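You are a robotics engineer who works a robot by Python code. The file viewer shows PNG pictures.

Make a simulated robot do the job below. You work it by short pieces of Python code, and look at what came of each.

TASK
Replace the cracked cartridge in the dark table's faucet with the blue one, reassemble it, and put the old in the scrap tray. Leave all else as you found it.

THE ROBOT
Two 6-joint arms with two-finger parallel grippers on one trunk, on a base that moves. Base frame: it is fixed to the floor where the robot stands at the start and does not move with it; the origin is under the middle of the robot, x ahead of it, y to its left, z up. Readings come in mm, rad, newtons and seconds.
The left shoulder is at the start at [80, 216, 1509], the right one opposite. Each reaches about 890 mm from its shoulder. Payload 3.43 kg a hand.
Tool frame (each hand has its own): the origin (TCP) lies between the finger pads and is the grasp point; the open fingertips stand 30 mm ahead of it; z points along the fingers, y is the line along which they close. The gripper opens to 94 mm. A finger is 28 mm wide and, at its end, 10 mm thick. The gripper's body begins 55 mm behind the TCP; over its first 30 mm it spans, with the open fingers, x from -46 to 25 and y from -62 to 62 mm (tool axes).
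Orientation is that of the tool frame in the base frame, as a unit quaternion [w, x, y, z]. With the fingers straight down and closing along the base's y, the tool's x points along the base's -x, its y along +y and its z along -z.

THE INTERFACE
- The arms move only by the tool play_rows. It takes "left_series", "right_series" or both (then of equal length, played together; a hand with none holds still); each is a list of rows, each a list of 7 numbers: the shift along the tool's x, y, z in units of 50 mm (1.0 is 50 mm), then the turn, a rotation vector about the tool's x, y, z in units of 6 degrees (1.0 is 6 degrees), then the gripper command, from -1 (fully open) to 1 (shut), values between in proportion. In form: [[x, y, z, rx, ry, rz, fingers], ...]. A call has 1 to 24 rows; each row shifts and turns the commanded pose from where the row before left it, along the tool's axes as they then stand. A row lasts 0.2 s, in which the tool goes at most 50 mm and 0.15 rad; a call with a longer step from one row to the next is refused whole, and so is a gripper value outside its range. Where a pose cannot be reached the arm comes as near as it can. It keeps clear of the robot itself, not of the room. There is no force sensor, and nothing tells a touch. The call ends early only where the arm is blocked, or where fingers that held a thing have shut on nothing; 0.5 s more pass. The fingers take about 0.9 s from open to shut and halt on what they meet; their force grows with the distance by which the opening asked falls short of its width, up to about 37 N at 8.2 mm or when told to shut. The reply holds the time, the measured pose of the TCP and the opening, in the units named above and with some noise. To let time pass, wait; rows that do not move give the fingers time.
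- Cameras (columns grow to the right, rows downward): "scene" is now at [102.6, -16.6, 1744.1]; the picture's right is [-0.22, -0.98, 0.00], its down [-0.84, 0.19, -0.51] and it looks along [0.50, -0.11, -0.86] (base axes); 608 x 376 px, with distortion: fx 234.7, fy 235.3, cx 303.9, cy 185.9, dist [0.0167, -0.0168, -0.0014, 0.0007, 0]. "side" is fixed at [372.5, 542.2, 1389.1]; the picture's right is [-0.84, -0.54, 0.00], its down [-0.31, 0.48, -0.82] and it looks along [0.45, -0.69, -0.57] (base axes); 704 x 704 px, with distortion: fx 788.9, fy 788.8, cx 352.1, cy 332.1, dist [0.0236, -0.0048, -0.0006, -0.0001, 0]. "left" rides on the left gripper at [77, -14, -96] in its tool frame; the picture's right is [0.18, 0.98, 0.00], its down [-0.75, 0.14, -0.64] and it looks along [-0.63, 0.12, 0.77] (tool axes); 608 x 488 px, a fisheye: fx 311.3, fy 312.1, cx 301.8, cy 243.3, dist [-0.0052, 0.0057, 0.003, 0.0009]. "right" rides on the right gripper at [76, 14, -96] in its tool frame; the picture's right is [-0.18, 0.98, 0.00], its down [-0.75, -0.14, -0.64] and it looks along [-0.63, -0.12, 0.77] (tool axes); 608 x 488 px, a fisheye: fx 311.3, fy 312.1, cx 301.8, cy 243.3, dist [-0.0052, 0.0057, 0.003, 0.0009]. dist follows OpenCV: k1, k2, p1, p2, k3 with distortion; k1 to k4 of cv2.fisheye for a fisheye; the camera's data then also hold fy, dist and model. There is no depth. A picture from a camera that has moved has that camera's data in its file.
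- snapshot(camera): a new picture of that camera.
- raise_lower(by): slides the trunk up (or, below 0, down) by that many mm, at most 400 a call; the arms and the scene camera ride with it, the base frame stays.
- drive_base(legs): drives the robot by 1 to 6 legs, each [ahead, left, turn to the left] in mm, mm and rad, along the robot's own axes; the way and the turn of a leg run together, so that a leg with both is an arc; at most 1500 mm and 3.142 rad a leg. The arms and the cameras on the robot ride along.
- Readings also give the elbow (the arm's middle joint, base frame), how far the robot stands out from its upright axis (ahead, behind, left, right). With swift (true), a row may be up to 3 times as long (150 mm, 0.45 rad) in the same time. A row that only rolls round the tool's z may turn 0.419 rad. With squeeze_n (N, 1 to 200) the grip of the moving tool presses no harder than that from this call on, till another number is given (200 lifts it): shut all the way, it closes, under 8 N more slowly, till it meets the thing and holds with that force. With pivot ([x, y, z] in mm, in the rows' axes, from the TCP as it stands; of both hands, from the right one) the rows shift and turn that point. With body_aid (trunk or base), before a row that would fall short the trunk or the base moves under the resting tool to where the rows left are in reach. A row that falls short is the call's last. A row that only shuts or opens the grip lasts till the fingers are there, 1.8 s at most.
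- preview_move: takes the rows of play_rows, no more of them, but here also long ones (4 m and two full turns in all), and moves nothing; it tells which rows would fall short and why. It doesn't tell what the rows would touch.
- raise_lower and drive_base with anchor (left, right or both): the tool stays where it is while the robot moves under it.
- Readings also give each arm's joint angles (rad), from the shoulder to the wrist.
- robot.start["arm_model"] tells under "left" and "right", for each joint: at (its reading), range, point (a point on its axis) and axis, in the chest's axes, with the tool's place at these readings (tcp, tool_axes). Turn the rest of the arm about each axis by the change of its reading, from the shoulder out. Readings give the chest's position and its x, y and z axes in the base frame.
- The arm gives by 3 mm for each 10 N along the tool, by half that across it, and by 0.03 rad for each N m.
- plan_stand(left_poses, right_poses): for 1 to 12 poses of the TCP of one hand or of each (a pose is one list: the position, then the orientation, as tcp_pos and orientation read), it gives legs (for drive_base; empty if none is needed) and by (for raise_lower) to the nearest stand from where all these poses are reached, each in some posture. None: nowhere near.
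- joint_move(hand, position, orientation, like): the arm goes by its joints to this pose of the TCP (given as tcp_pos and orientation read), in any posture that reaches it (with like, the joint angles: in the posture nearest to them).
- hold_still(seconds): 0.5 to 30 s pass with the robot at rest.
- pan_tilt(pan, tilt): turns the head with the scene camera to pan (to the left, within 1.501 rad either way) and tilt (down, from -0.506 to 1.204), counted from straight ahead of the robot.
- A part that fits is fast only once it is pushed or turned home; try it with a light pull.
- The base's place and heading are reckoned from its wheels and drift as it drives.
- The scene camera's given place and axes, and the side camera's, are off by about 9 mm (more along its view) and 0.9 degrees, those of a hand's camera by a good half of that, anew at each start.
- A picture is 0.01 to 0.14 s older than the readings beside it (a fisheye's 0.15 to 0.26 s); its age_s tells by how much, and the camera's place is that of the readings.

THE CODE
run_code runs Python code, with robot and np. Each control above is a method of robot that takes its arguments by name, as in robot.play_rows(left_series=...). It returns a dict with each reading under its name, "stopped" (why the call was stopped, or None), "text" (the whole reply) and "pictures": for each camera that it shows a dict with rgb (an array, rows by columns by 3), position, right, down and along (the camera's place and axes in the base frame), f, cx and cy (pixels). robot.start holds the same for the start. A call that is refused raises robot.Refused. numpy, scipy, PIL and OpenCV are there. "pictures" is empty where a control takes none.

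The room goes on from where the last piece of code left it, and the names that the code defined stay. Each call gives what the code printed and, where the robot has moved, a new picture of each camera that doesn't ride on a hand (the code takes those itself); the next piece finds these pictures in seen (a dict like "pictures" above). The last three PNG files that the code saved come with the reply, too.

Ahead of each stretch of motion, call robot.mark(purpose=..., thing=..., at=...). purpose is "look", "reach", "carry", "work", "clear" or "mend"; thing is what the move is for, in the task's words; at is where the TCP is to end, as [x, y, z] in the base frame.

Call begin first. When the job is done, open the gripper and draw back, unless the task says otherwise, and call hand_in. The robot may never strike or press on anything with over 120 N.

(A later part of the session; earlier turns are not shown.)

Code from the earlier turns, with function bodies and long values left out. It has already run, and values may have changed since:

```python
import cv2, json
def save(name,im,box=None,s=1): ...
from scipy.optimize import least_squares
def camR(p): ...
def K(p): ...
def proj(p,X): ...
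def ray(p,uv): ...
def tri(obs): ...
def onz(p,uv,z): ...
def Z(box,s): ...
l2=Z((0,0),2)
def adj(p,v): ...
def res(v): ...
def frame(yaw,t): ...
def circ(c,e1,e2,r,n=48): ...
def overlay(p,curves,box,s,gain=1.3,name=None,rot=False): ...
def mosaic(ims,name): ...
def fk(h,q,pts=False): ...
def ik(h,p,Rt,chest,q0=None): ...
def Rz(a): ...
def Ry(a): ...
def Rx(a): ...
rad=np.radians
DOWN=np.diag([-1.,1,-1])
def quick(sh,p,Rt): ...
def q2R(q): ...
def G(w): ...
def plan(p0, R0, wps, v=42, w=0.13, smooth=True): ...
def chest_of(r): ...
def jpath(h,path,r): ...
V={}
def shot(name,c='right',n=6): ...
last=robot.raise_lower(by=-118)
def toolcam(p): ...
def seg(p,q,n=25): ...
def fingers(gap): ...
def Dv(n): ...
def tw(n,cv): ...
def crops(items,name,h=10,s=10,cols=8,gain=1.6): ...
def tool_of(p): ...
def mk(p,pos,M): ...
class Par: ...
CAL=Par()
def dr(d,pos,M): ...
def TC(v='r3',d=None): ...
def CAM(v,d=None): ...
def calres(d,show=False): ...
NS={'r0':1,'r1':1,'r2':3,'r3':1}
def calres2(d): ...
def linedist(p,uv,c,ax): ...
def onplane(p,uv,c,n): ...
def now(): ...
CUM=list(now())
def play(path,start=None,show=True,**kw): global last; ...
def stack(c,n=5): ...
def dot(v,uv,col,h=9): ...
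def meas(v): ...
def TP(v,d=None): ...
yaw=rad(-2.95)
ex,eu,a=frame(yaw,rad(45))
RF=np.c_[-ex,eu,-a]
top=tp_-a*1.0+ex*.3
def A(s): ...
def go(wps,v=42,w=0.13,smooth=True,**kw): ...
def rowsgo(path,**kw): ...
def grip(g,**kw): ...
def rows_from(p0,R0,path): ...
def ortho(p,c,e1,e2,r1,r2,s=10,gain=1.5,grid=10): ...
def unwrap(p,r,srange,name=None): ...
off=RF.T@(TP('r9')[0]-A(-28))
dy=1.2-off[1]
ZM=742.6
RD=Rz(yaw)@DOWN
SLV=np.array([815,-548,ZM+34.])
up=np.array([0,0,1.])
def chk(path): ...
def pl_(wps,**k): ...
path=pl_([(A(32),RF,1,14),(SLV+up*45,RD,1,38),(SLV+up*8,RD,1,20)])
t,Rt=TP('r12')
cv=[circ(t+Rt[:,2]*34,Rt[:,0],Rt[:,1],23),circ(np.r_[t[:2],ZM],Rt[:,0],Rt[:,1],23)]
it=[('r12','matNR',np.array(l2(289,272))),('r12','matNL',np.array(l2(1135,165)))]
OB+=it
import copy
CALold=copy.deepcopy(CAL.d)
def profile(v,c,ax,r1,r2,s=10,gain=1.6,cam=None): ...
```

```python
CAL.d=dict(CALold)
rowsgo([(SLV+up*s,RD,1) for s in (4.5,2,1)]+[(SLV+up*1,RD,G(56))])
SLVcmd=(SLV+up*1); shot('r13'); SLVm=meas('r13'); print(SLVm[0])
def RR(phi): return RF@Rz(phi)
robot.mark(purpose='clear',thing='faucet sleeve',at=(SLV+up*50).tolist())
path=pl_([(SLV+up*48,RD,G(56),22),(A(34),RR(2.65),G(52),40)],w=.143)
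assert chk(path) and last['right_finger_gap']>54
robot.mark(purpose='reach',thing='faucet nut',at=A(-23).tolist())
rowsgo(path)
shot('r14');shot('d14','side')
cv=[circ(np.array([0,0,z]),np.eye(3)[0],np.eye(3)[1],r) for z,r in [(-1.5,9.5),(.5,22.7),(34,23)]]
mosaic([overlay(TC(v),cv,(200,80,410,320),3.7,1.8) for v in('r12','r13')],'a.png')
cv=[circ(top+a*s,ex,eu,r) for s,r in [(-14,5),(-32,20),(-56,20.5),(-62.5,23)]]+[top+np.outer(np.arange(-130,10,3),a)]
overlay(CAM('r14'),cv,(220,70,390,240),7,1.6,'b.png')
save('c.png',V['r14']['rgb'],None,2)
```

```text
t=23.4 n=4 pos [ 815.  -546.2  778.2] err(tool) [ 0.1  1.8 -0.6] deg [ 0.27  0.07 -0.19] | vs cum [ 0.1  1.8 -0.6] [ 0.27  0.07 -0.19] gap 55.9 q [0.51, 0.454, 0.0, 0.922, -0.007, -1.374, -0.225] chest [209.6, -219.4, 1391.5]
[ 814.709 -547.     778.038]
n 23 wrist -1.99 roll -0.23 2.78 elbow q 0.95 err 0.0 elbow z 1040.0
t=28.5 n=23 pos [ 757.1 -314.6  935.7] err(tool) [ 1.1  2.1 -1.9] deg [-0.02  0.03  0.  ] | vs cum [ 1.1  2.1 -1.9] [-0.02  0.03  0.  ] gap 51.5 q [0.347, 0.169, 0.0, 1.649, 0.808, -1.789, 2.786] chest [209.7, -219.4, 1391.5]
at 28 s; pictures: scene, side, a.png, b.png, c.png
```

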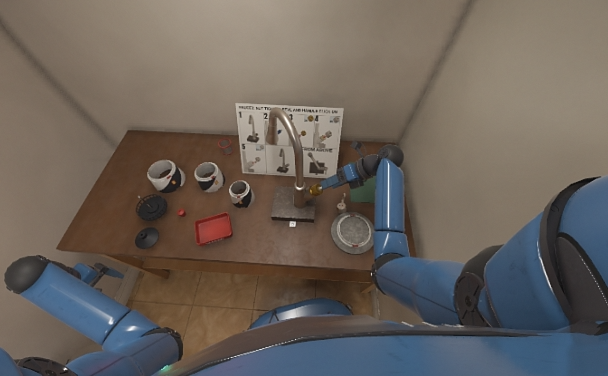

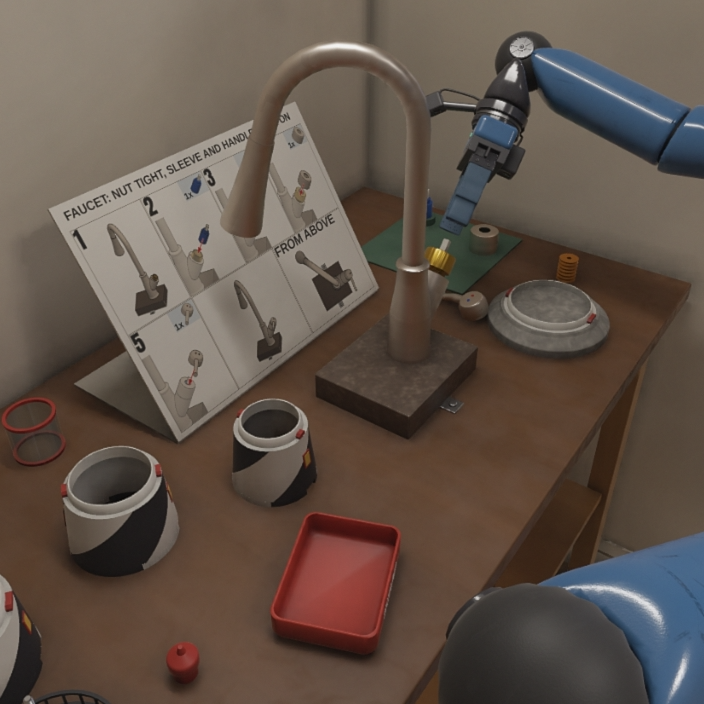

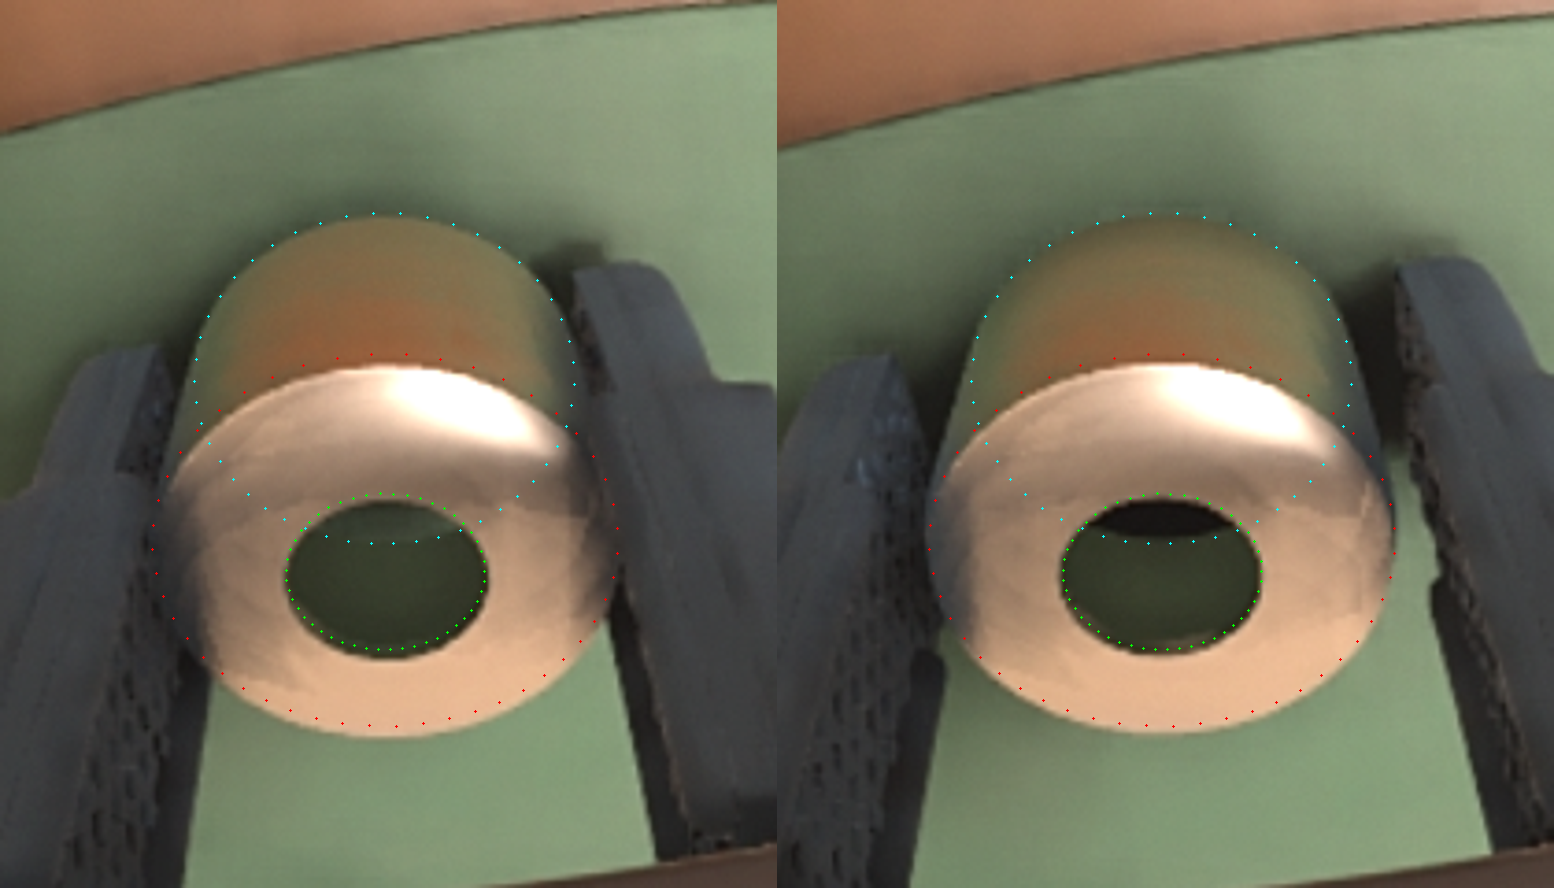

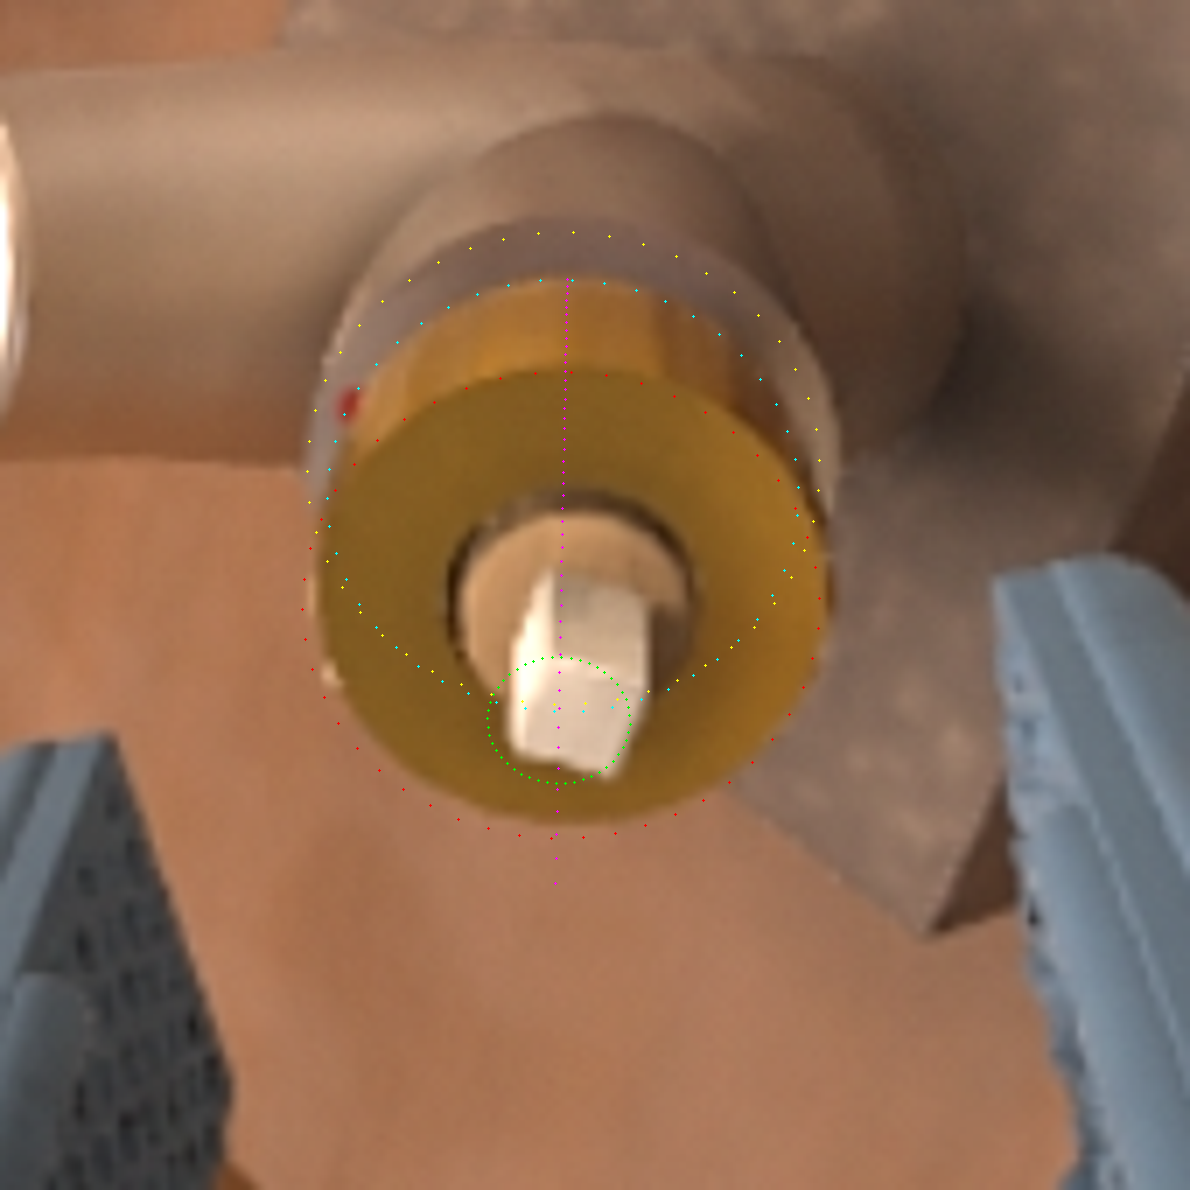

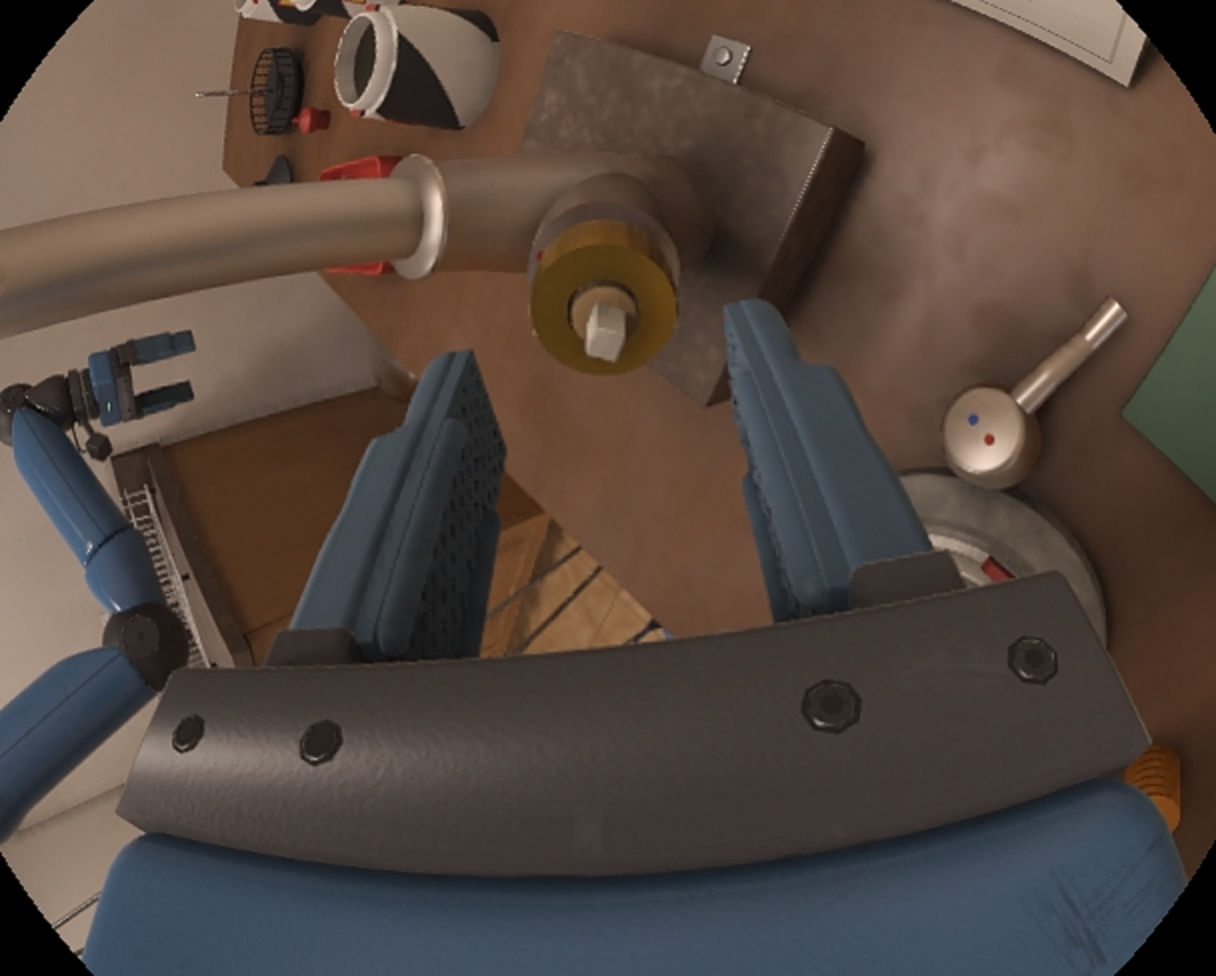

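```python
from scipy.ndimage import map_coordinates, gaussian_filter1d
E=np.eye(3)
def edgepts(p,c,e1,e2,r,ths,w=3.5):
    ths=np.asarray(ths);U=np.outer(np.cos(ths),e1)+np.outer(np.sin(ths),e2);Tn=np.outer(-np.sin(ths),e1)+np.outer(np.cos(ths),e2)
    uv=proj(p,c+r*U);tn=proj(p,c+r*U+Tn*.1)-uv;tn/=np.linalg.norm(tn,axis=1)[:,None];nr=np.c_[tn[:,1],-tn[:,0]]
    ss=np.arange(-w-1,w+1.01,.1);out=[];st_=[]
    for u,n,t in zip(uv,nr,tn):
        pr_=np.mean([[map_coordinates(np.sqrt(p['rgb'][...,k]),(u+np.outer(ss,n)+t*o).T[::-1],order=1) for k in range(3)] for o in(-1,0,1)],0)
        g=np.linalg.norm(gaussian_filter1d(pr_,6,axis=1,order=1),axis=0);g[:10]=0;g[-10:]=0;i=g.argmax();out.append(u+n*ss[i]);st_.append(g[i])
    return np.array(out),np.array(st_)
def fitcirc(p,c,r,ths=None,free='r',w=3.5,e1=E[0],e2=E[1],it=2):
    ths=rad(np.arange(0,360,8) if ths is None else np.array(ths));c=np.array(c,float);n=np.cross(e1,e2)
    for k in range(it):
        uv,sg=edgepts(p,c,e1,e2,r,ths,w if k==0 else min(w,2))
        def un(v): return (c+e1*v[0]+e2*v[1]+n*(v[2] if free=='z' else 0),r+(v[2] if free=='r' else 0))
        def f(v):
            cc,rr=un(v);return np.r_[np.linalg.norm(onplane(p,uv,cc,n)-cc,axis=1)-rr,v[2]*1e-3]
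        o=least_squares(f,np.zeros(3),loss='cauchy',f_scale=.15);c,r=un(o.x)
    return c.round(2),round(float(r),2),round(float(np.median(np.abs(o.fun))),2)
for v in ['r10','r12','r13']: print(v,fitcirc(TC(v),[0,0,-2],9.5),fitcirc(TC(v),[0,0,0],22.5,np.r_[-60:61:6,130:231:6]),fitcirc(TC(v),[0,0,34],23,np.r_[-80:81:6]))
print(fitcirc(TC('r14'),[0,0,66],20,w=5),fitcirc(TC('r14'),[0,0,96.5],23,np.r_[-80:81:6],w=4))
print(RR(2.65).T@(meas('r14')[0]-A(34)))
rowsgo([(A(s),RR(2.65),G(52)) for s in (24,8,-8,-19,-23)])
shot('r15');shot('d15','side')
c,r,e=fitcirc(TC('r15'),[0,0,9],20,w=5);print(c,r,e)
c2,r2,e=fitcirc(TC('r15'),[0,0,39.5],23,np.r_[-70:71:6],w=4);print(c2,r2,e)
print(RR(2.65).T@(meas('r15')[0]-A(-23)))
overlay(TC('r15'),[circ(c,E[0],E[1],r),circ(c2,E[0],E[1],r2)],(210,100,400,290),6,1.8,'a.png');overlay(CAM('d15'),[],(390,190,520,335),7,1.5,'b.png')
```

```text
r10 (array([-0.59, -0.04, -2.  ]), 9.68, 0.04) (array([-0.88, -0.1 ,  0.  ]), 22.77, 0.06) (array([-1.45, -0.19, 34.  ]), 24.06, 0.06)
r12 (array([-0.63, -0.05, -2.  ]), 9.71, 0.04) (array([-1.05, -0.12,  0.  ]), 22.83, 0.04) (array([-1.23, -0.14, 34.  ]), 23.83, 0.03)
r13 (array([-0.23, -0.28, -2.  ]), 9.61, 0.04) (array([-0.59, -0.36,  0.  ]), 22.7, 0.06) (array([-0.93, -0.13, 34.  ]), 23.8, 0.12)
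(array([ 0.47, -1.08, 66.  ]), 19.41, 0.06) (array([-0.15, -1.18, 96.5 ]), 23.82, 0.11)
[ 1.108  2.246 -1.675]
t=29.7 n=5 pos [ 758.1 -273.6  894.2] err(tool) [ 0.   2.  -0.5] deg [-0.01 -0.11 -0.03] | vs cum [ 0.   2.  -0.5] [-0.01 -0.11 -0.03] gap 51.5 q [0.248, 0.154, 0.0, 1.538, 0.787, -1.634, 2.763] chest [209.6, -219.3, 1391.5]
[2.4  0.06 9.  ] 19.37 0.06
[ 2.   0.1 39.5] 23.55 0.04
[-0.467  1.103 -0.816]
at 30 s; pictures: scene, side, a.png, b.png
```

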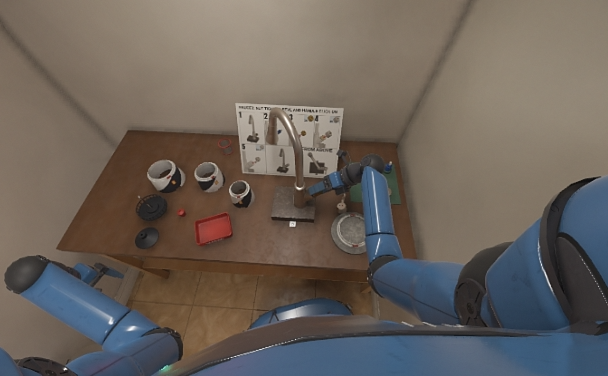

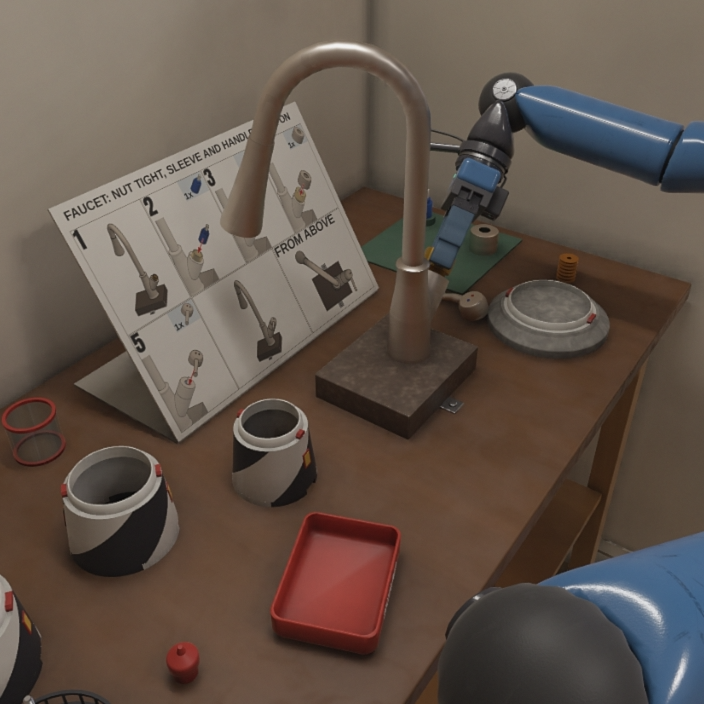

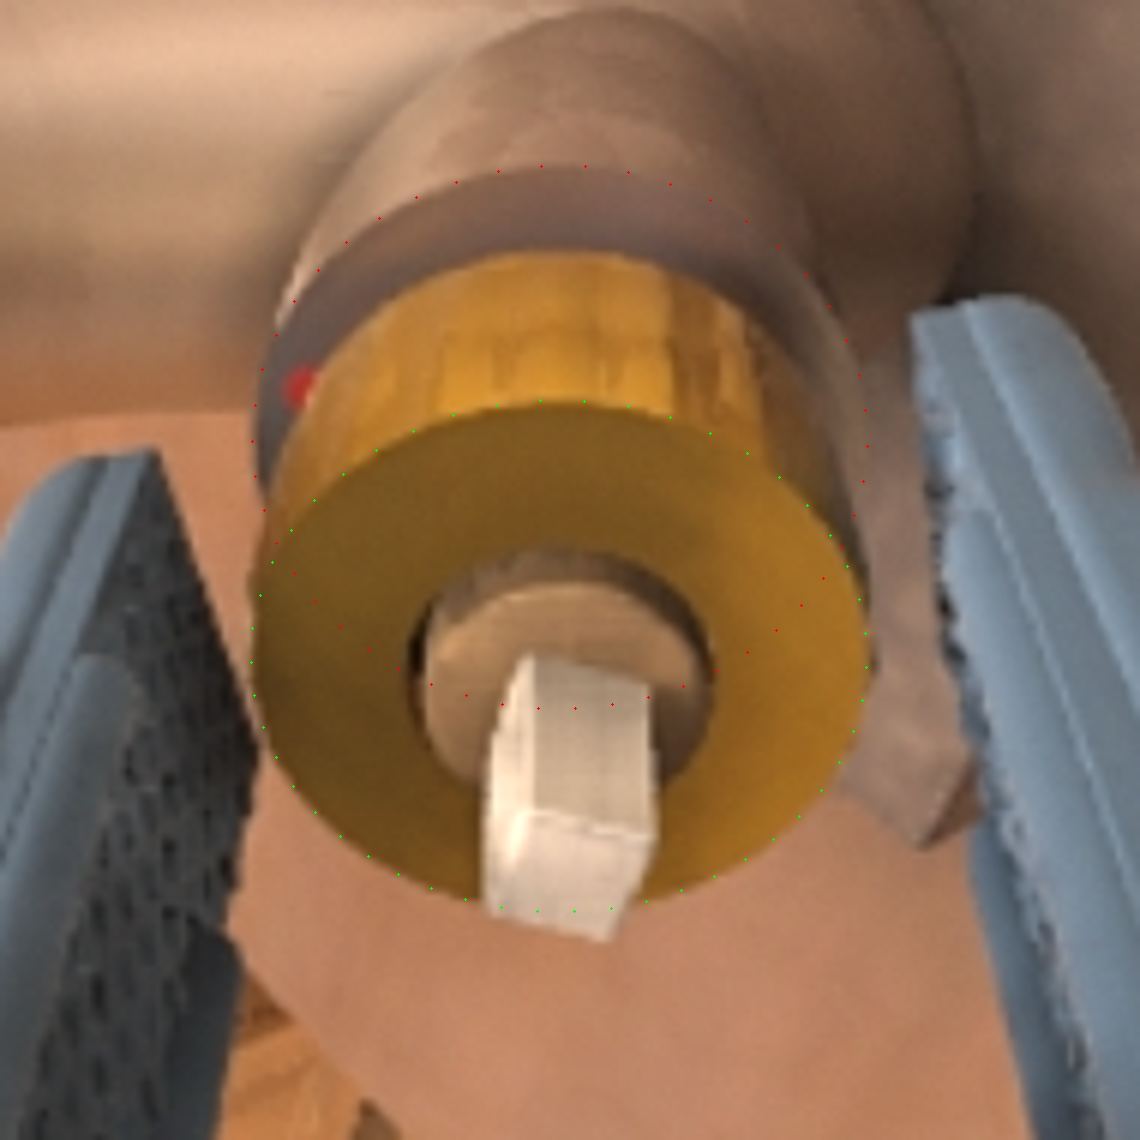

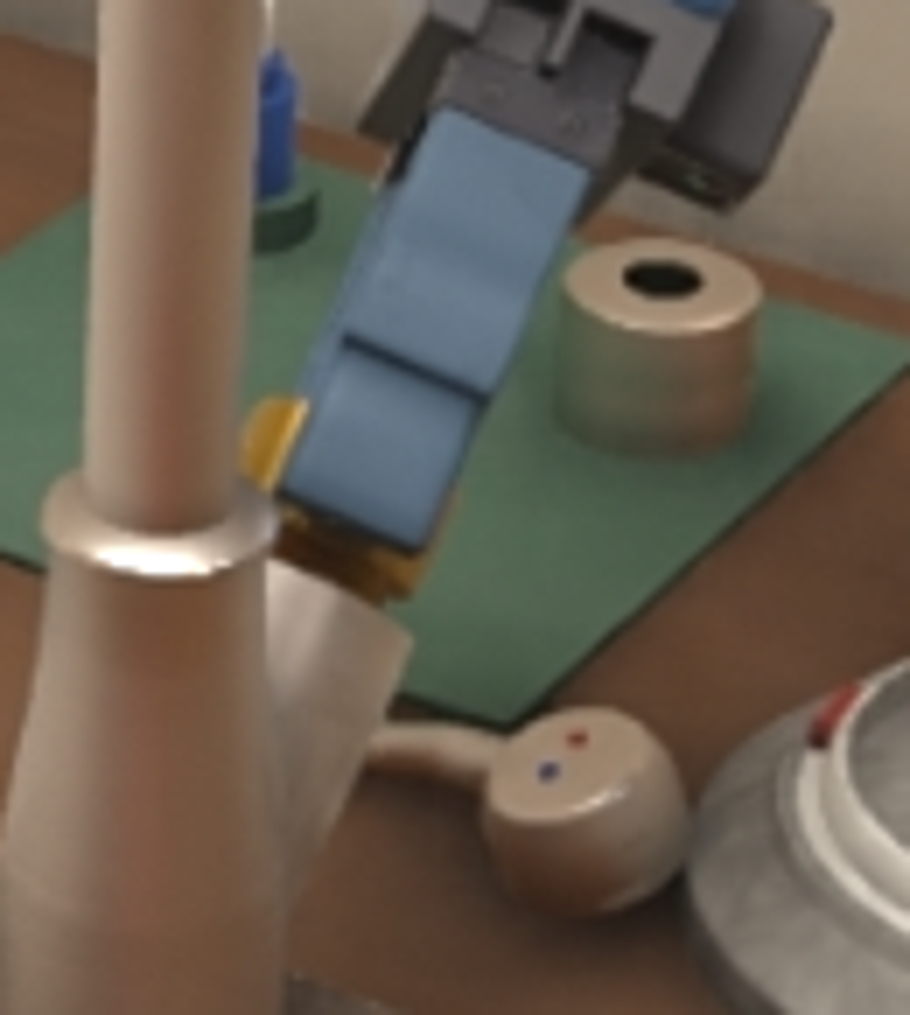

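```python
CUM[0]=CUM[0]-CUM[1][:,0]*0.7
sN=-25.
rowsgo([(A(sN),RR(2.65),G(46)),(A(sN),RR(2.65),1)])
shot('r16')
def turn(p0,p1,s0,s1,g,w=0.38,ramp=(0.3,0.65),tail=(0.6,0.25)):
    D_=abs(p1-p0);n=max(0,int(np.ceil(D_/w-sum(ramp)-sum(tail))));st_=np.r_[ramp,np.ones(n),tail];u=np.cumsum(st_)/st_.sum()
    return [(A(s0+(s1-s0)*x),RR(p0+(p1-p0)*x),g) for x in u]
robot.mark(purpose='work',thing='faucet nut',at=A(sN+1).tolist())
rowsgo(turn(2.65,0,sN,sN+1,1,w=.3,ramp=(.15,.35,.6,.8)))
shot('r17');shot('d17','side')
ims=[]
for v in['r16','r17']:
    c,r,e=fitcirc(TC(v),[0,0,9],19.8,w=5,ths=np.r_[-70:71:6,110:251:6]);print(c,r,e)
    c2,r2,e=fitcirc(TC(v),[0,0,39.5],23.8,np.r_[-70:71:6],w=4);print(c2,r2,e)
    ims.append(overlay(TC(v),[circ(c,E[0],E[1],r),circ(c2,E[0],E[1],r2)],(225,100,385,290),5,1.8))
mosaic(ims,'a.png');mosaic([profile(v,top,a,(-35,35),(-80,-5),10) for v in('d12','d17')],'b.png')
```

```text
t=30.9 n=2 pos [ 758.7 -271.5  893. ] err(tool) [ 0.7  1.6 -0.1] deg [ 0.04  0.04 -0.14] | vs cum [ 0.7  1.6 -0.1] [ 0.04  0.04 -0.14] gap 38.9 q [0.243, 0.157, 0.0, 1.531, 0.787, -1.625, 2.761] chest [210.0, -219.3, 1391.5]
t=33.9 n=13 pos [ 757.6 -270.8  893.9] err(tool) [-0.3  0.   0.6] deg [ 0.01 -0.11 -0.44] | vs cum [-0.3  0.   0.6] [ 0.01 -0.11 -0.44] gap 38.9 q [0.244, 0.155, 0.0, 1.536, 0.785, -1.625, 0.106] chest [209.7, -219.0, 1391.5]
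[-1.77 -0.39  9.  ] 20.1 0.04
[-1.42 -0.33 39.5 ] 24.07 0.05
[-1.73 -0.47  9.  ] 20.14 0.07
[-1.35 -0.3  39.5 ] 24.09 0.14
at 34 s; pictures: scene, side, a.png, b.png
```

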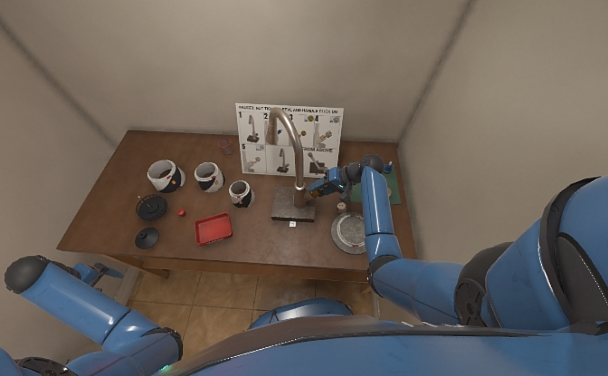

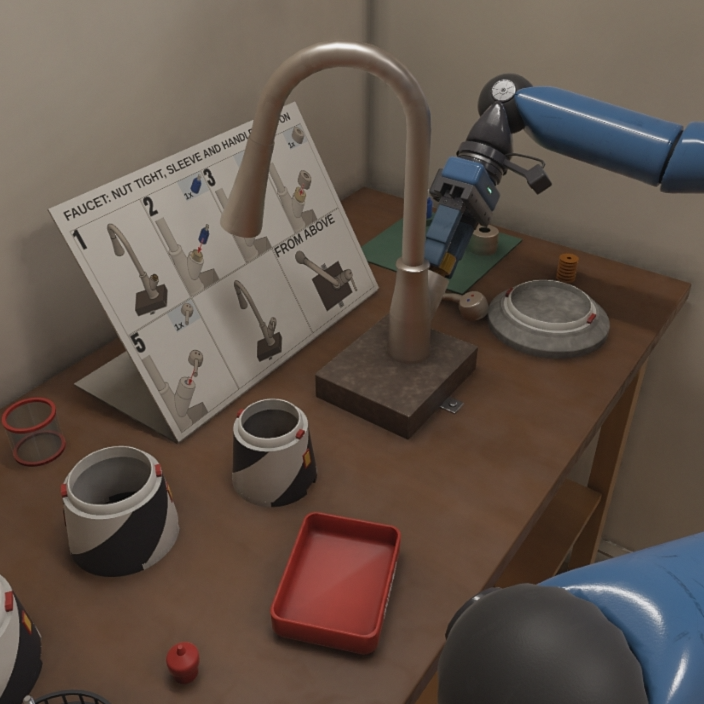

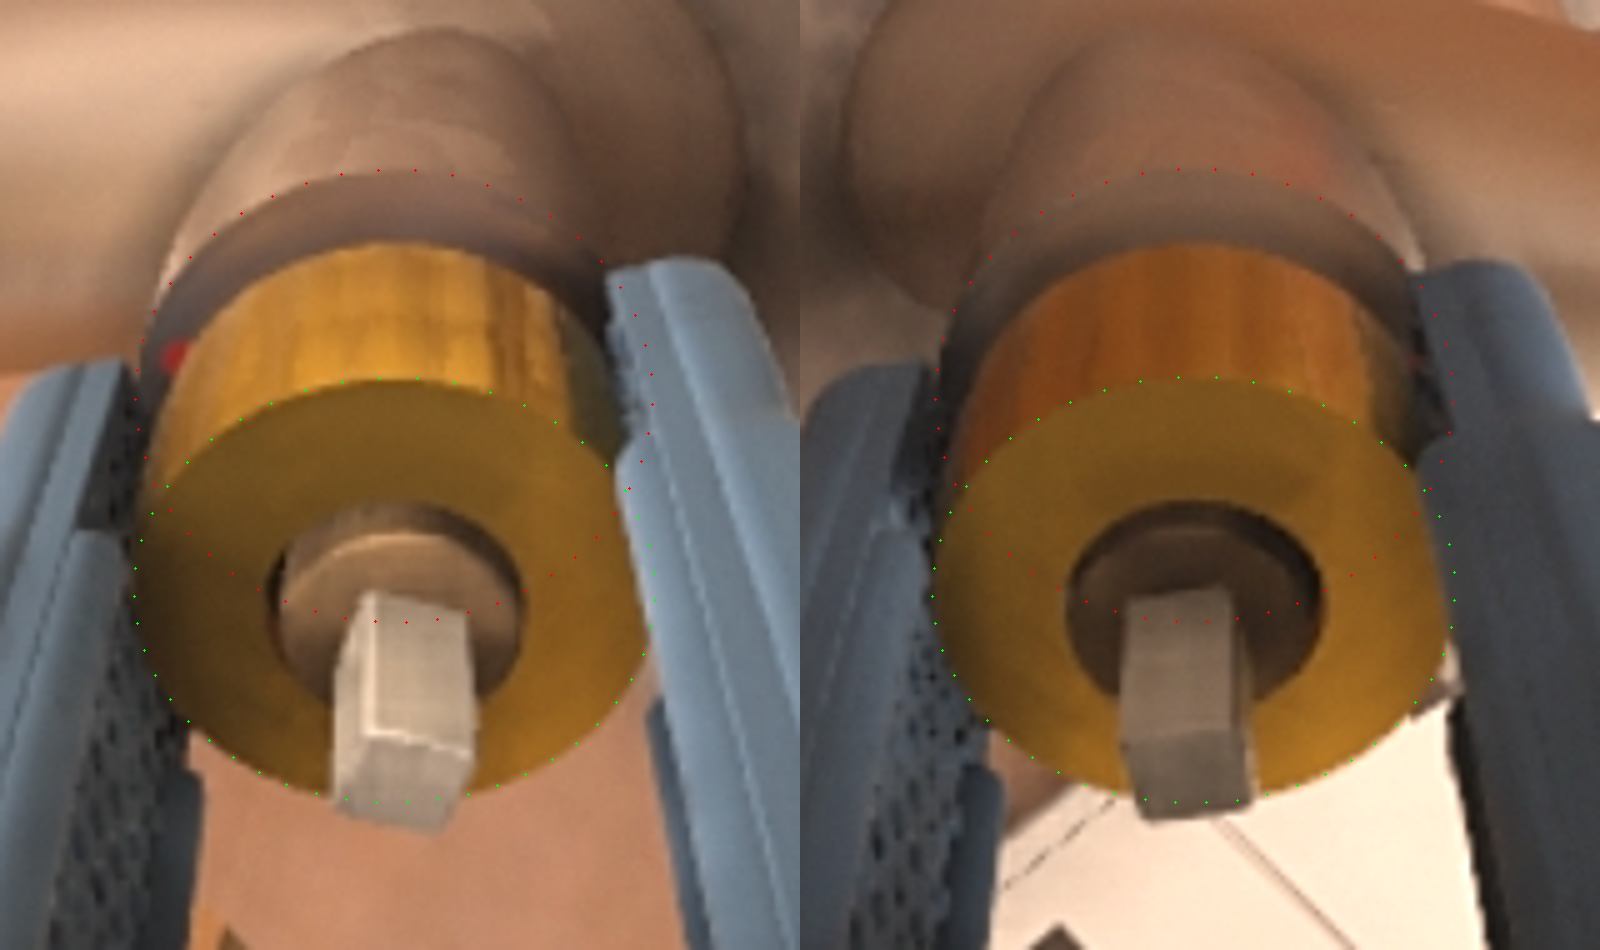

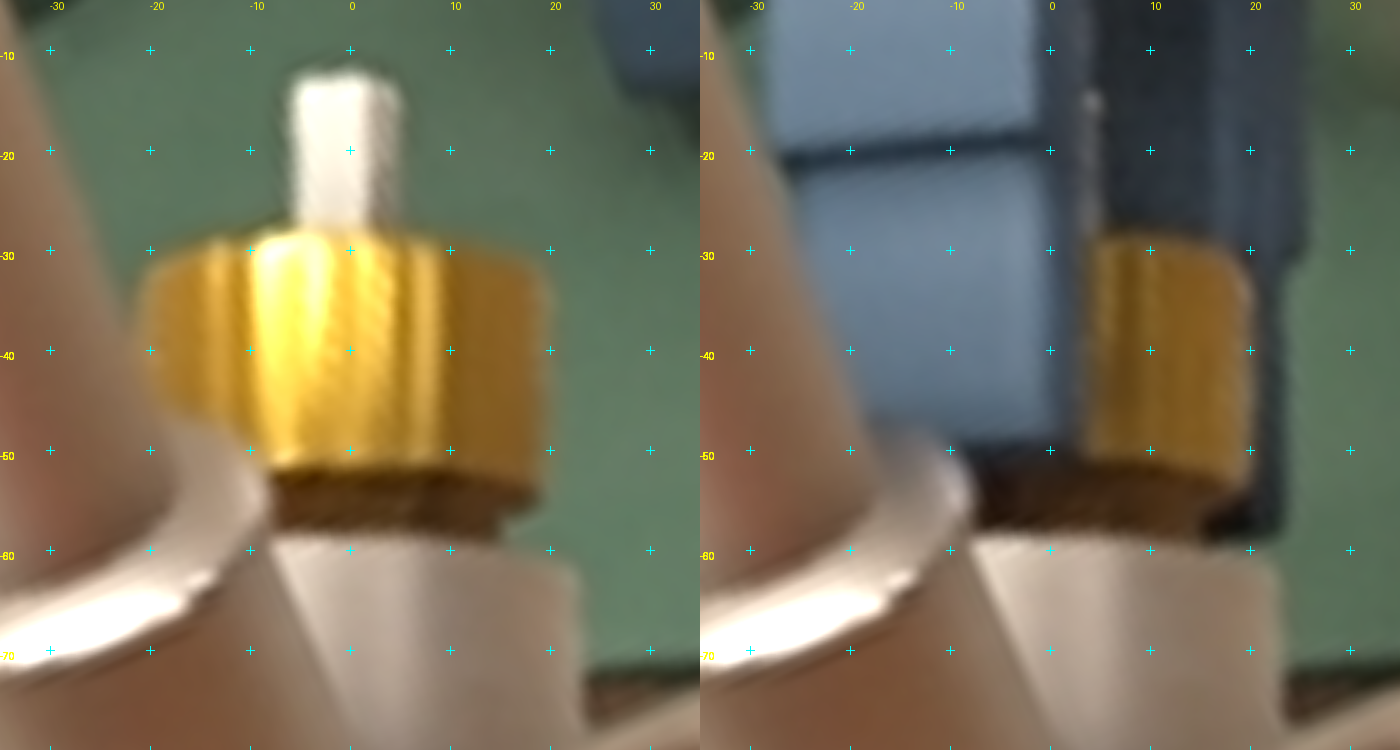

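```python
rowsgo(turn(0,-3.0,sN+1,sN+1.8,1))
shot('r18');shot('d18','side')
def nutinfo(v):
    c,r,e=fitcirc(TC(v),[0,0,7],19.8,w=5,ths=np.r_[-70:71:6,110:251:6],free='z')
    c2,r2,e2=fitcirc(TC(v),[0,0,39.5],23.8,np.r_[-60:61:5],w=6,free='n')
    print(v,'nut',c,e,'rim',c2,e2,'rim z if coaxial',round(-87.5+(39.5+87.5)*(67.65-23.8-c[0])/(67.65-23.8-c2[0]),2))
    return c,c2
def ribs(v,c=None,r=19.8):
    c=np.array([0,0,7.]) if c is None else c
    th=rad(np.linspace(-55,65,720));zz=np.arange(2,20,.2);T,Zz=np.meshgrid(th,zz)
    X=c+np.c_[r*np.cos(T.ravel()),r*np.sin(T.ravel()),Zz.ravel()]
    uv=proj(TC(v),X).astype(np.float32).reshape(len(zz),len(th),2)
    im=cv2.remap(np.log(V[v]['rgb'][...,:2].mean(2)+1).astype(np.float32),uv[...,0],uv[...,1],cv2.INTER_CUBIC)
    im=im-cv2.GaussianBlur(im,(0,1),sigmaX=30,sigmaY=.01)
    return np.clip(128+im*1200,0,255)
cs={v:nutinfo(v)[0] for v in['r16','r17','r18']}
save('c.png',np.vstack([ribs(v,cs[v]) for v in cs]),None,1.5)
mosaic([overlay(TC(v),[],(225,100,385,290),5,1.8) for v in['r16','r18']],'a.png');mosaic([profile(v,top,a,(-35,35),(-80,-5),10) for v in('d15','d18')],'b.png')
```

```text
t=36.4 n=11 pos [ 757.7 -272.1  892.6] err(tool) [0.7 1.7 1.5] deg [-0.1   0.24 -0.12] | vs cum [0.7 1.7 1.5] [-0.1   0.24 -0.12] gap 38.9 q [0.246, 0.154, 0.0, 1.538, 0.785, -1.625, -2.889] chest [209.8, -219.0, 1391.4]
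r16 nut [-0.74 -0.2   7.56] 0.04 rim [-1.11 -0.27 39.5 ] 0.05 rim z if coaxial 38.45
r17 nut [-0.56 -0.25  7.36] 0.08 rim [-0.92 -0.33 39.5 ] 0.13 rim z if coaxial 38.48
r18 nut [-0.44 -0.12  7.12] 0.07 rim [-0.64 -0.16 39.5 ] 0.09 rim z if coaxial 38.93
at 36 s; pictures: scene, side, c.png, a.png, b.png
```

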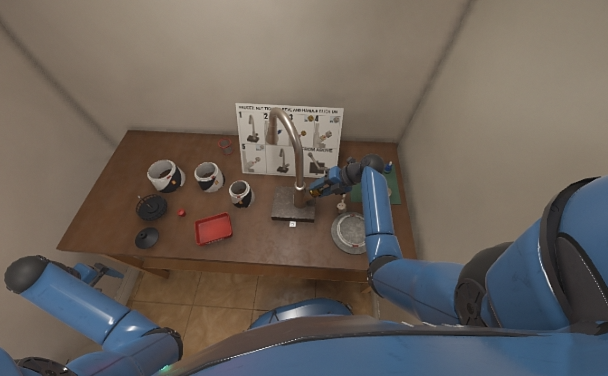

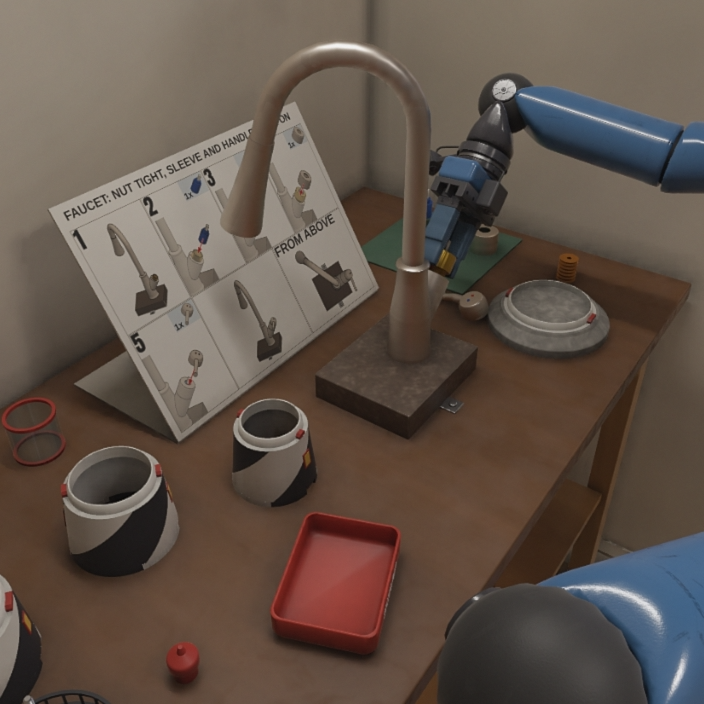

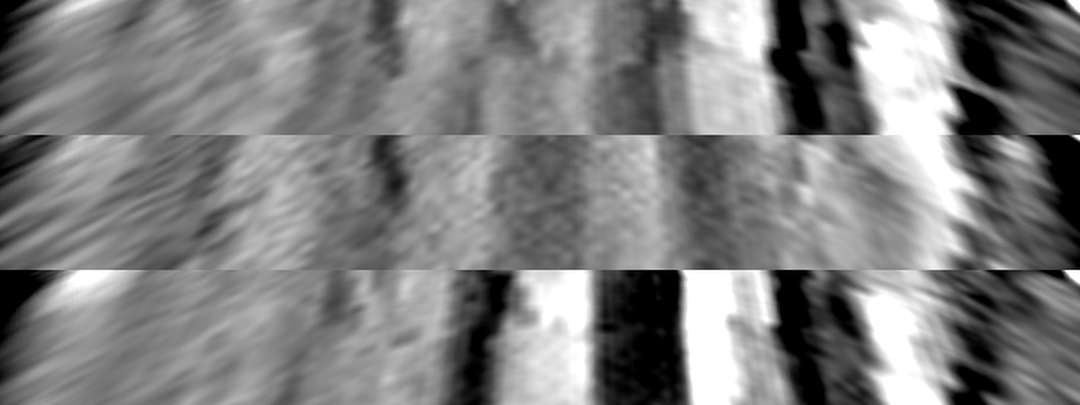

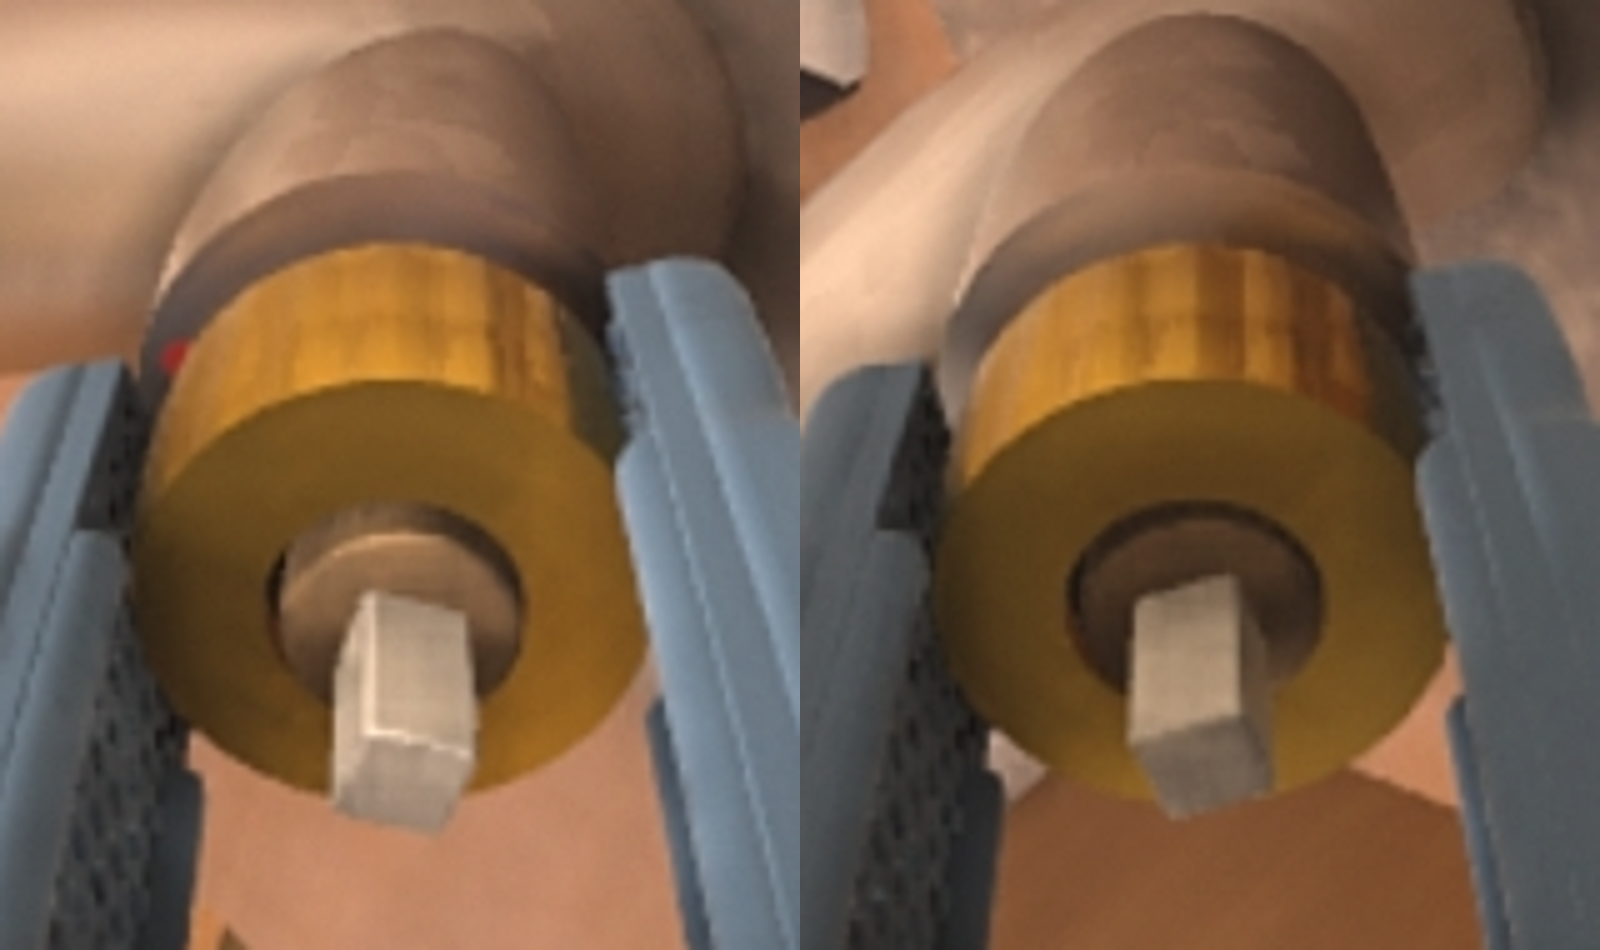

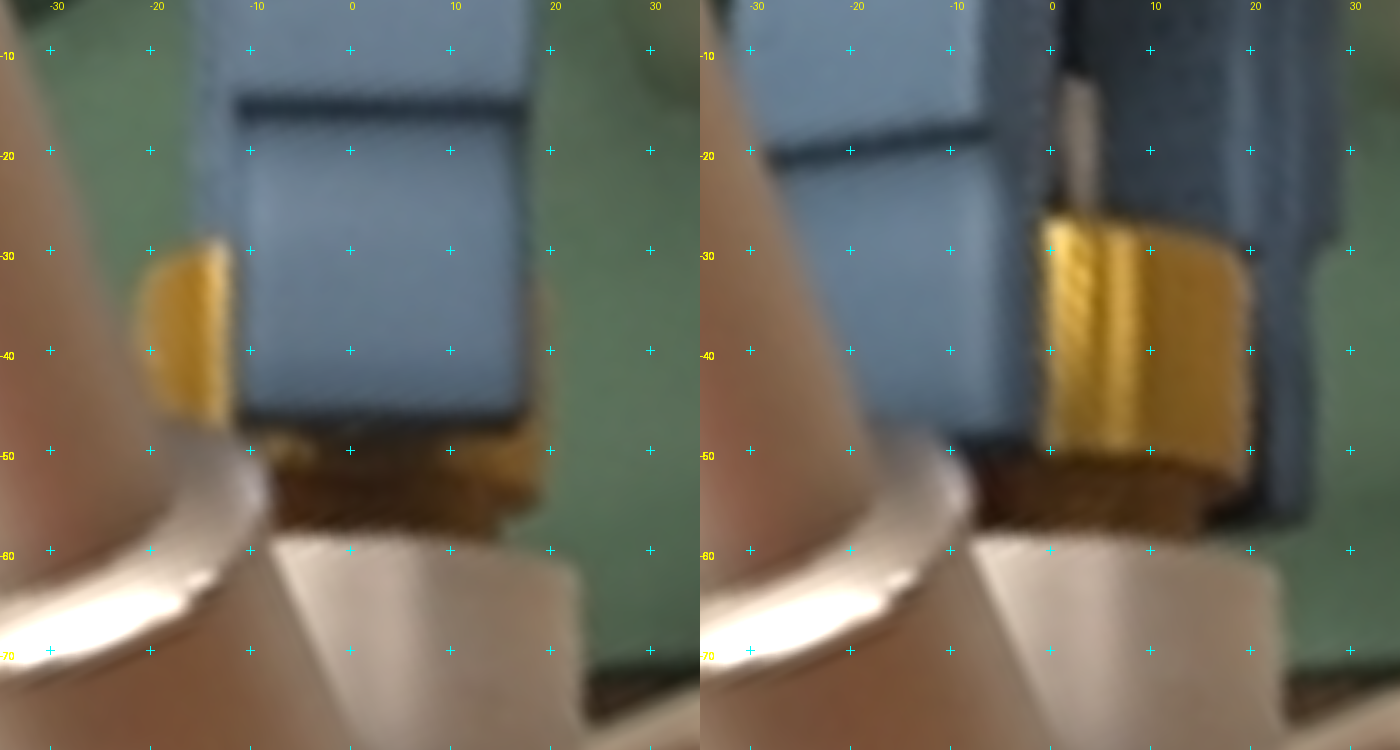

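```python
def nutedge(v,xr=(8,13)):
    im=np.asarray(ortho(CAM(v),top,(lambda b:b/np.linalg.norm(b))(np.cross(a,CAM(v)['position']-top)),a,xr,(-58,-10),20,1.6,0)).astype(float).mean(1)
    s=-10-np.arange(len(im))/20
    f=gaussian_filter1d(im[:,0]-im[:,2],8,order=1);g=gaussian_filter1d(im[:,0],8,order=1)
    m=s>-36;m2=(s<-36)&(s>-55)
    return round(float(s[m][f[m].argmax()]),2),round(float(s[m2][g[m2].argmin()]),2)
print([nutedge(v) for v in('d12','d17','d18')])
PIT=1.5/(2*np.pi); UN=5.65; kk=19
def stroke_off(p0=2.75,p1=-3.0,bias=2.0):
    global UN,kk
    s=sN+UN*PIT; scur=(CUM[0]-top)@a
    rowsgo([(CUM[0].copy(),CUM[1].copy(),G(48))]+turn(-3.0,p0,scur,s,G(48),w=.41,ramp=(.5,),tail=(.5,))+[(A(s),RR(p0),1)])
    assert abs(last['right_finger_gap']-39)<1 and not last['stopped']
    UN+=p0-p1
    rowsgo(turn(p0,p1,s,sN+UN*PIT+bias,1))
    shot(f'r{kk}');shot(f'd{kk}','side');print('turns',UN/2/np.pi,nutedge(f'd{kk}'));nutinfo(f'r{kk}')
    mosaic([overlay(TC(f'r{kk}'),[],(225,100,385,290),4,1.8),profile(f'd{kk}',top,a,(-35,35),(-80,-5),10)],'a.png');kk+=1
stroke_off()
```

```text
[(-29.6, -51.9), (-28.6, -51.2), (-27.85, -50.45)]
t=41.8 n=18 pos [ 759.3 -273.9  895. ] err(tool) [ 1.4  2.  -1.9] deg [-0.22 -0.   -0.06] | vs cum [ 1.4  2.  -1.9] [-0.22 -0.   -0.06] gap 38.9 q [0.246, 0.161, 0.0, 1.536, 0.782, -1.634, 2.868] chest [209.4, -219.4, 1391.5]
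t=45.8 n=18 pos [ 758.9 -274.8  895.6] err(tool) [1.9 1.3 0.4] deg [-0.03  0.19 -0.3 ] | vs cum [1.9 1.3 0.4] [-0.03  0.19 -0.3 ] gap 38.9 q [0.251, 0.155, 0.0, 1.543, 0.785, -1.634, -2.889] chest [210.5, -219.7, 1389.3]
turns 1.814366351247607 (-26.35, -48.95)
r19 nut [-1.61 -0.14  9.04] 0.09 rim [-0.7   0.09 39.5 ] 0.08 rim z if coaxial 42.09
at 46 s; pictures: scene, side, a.png
```

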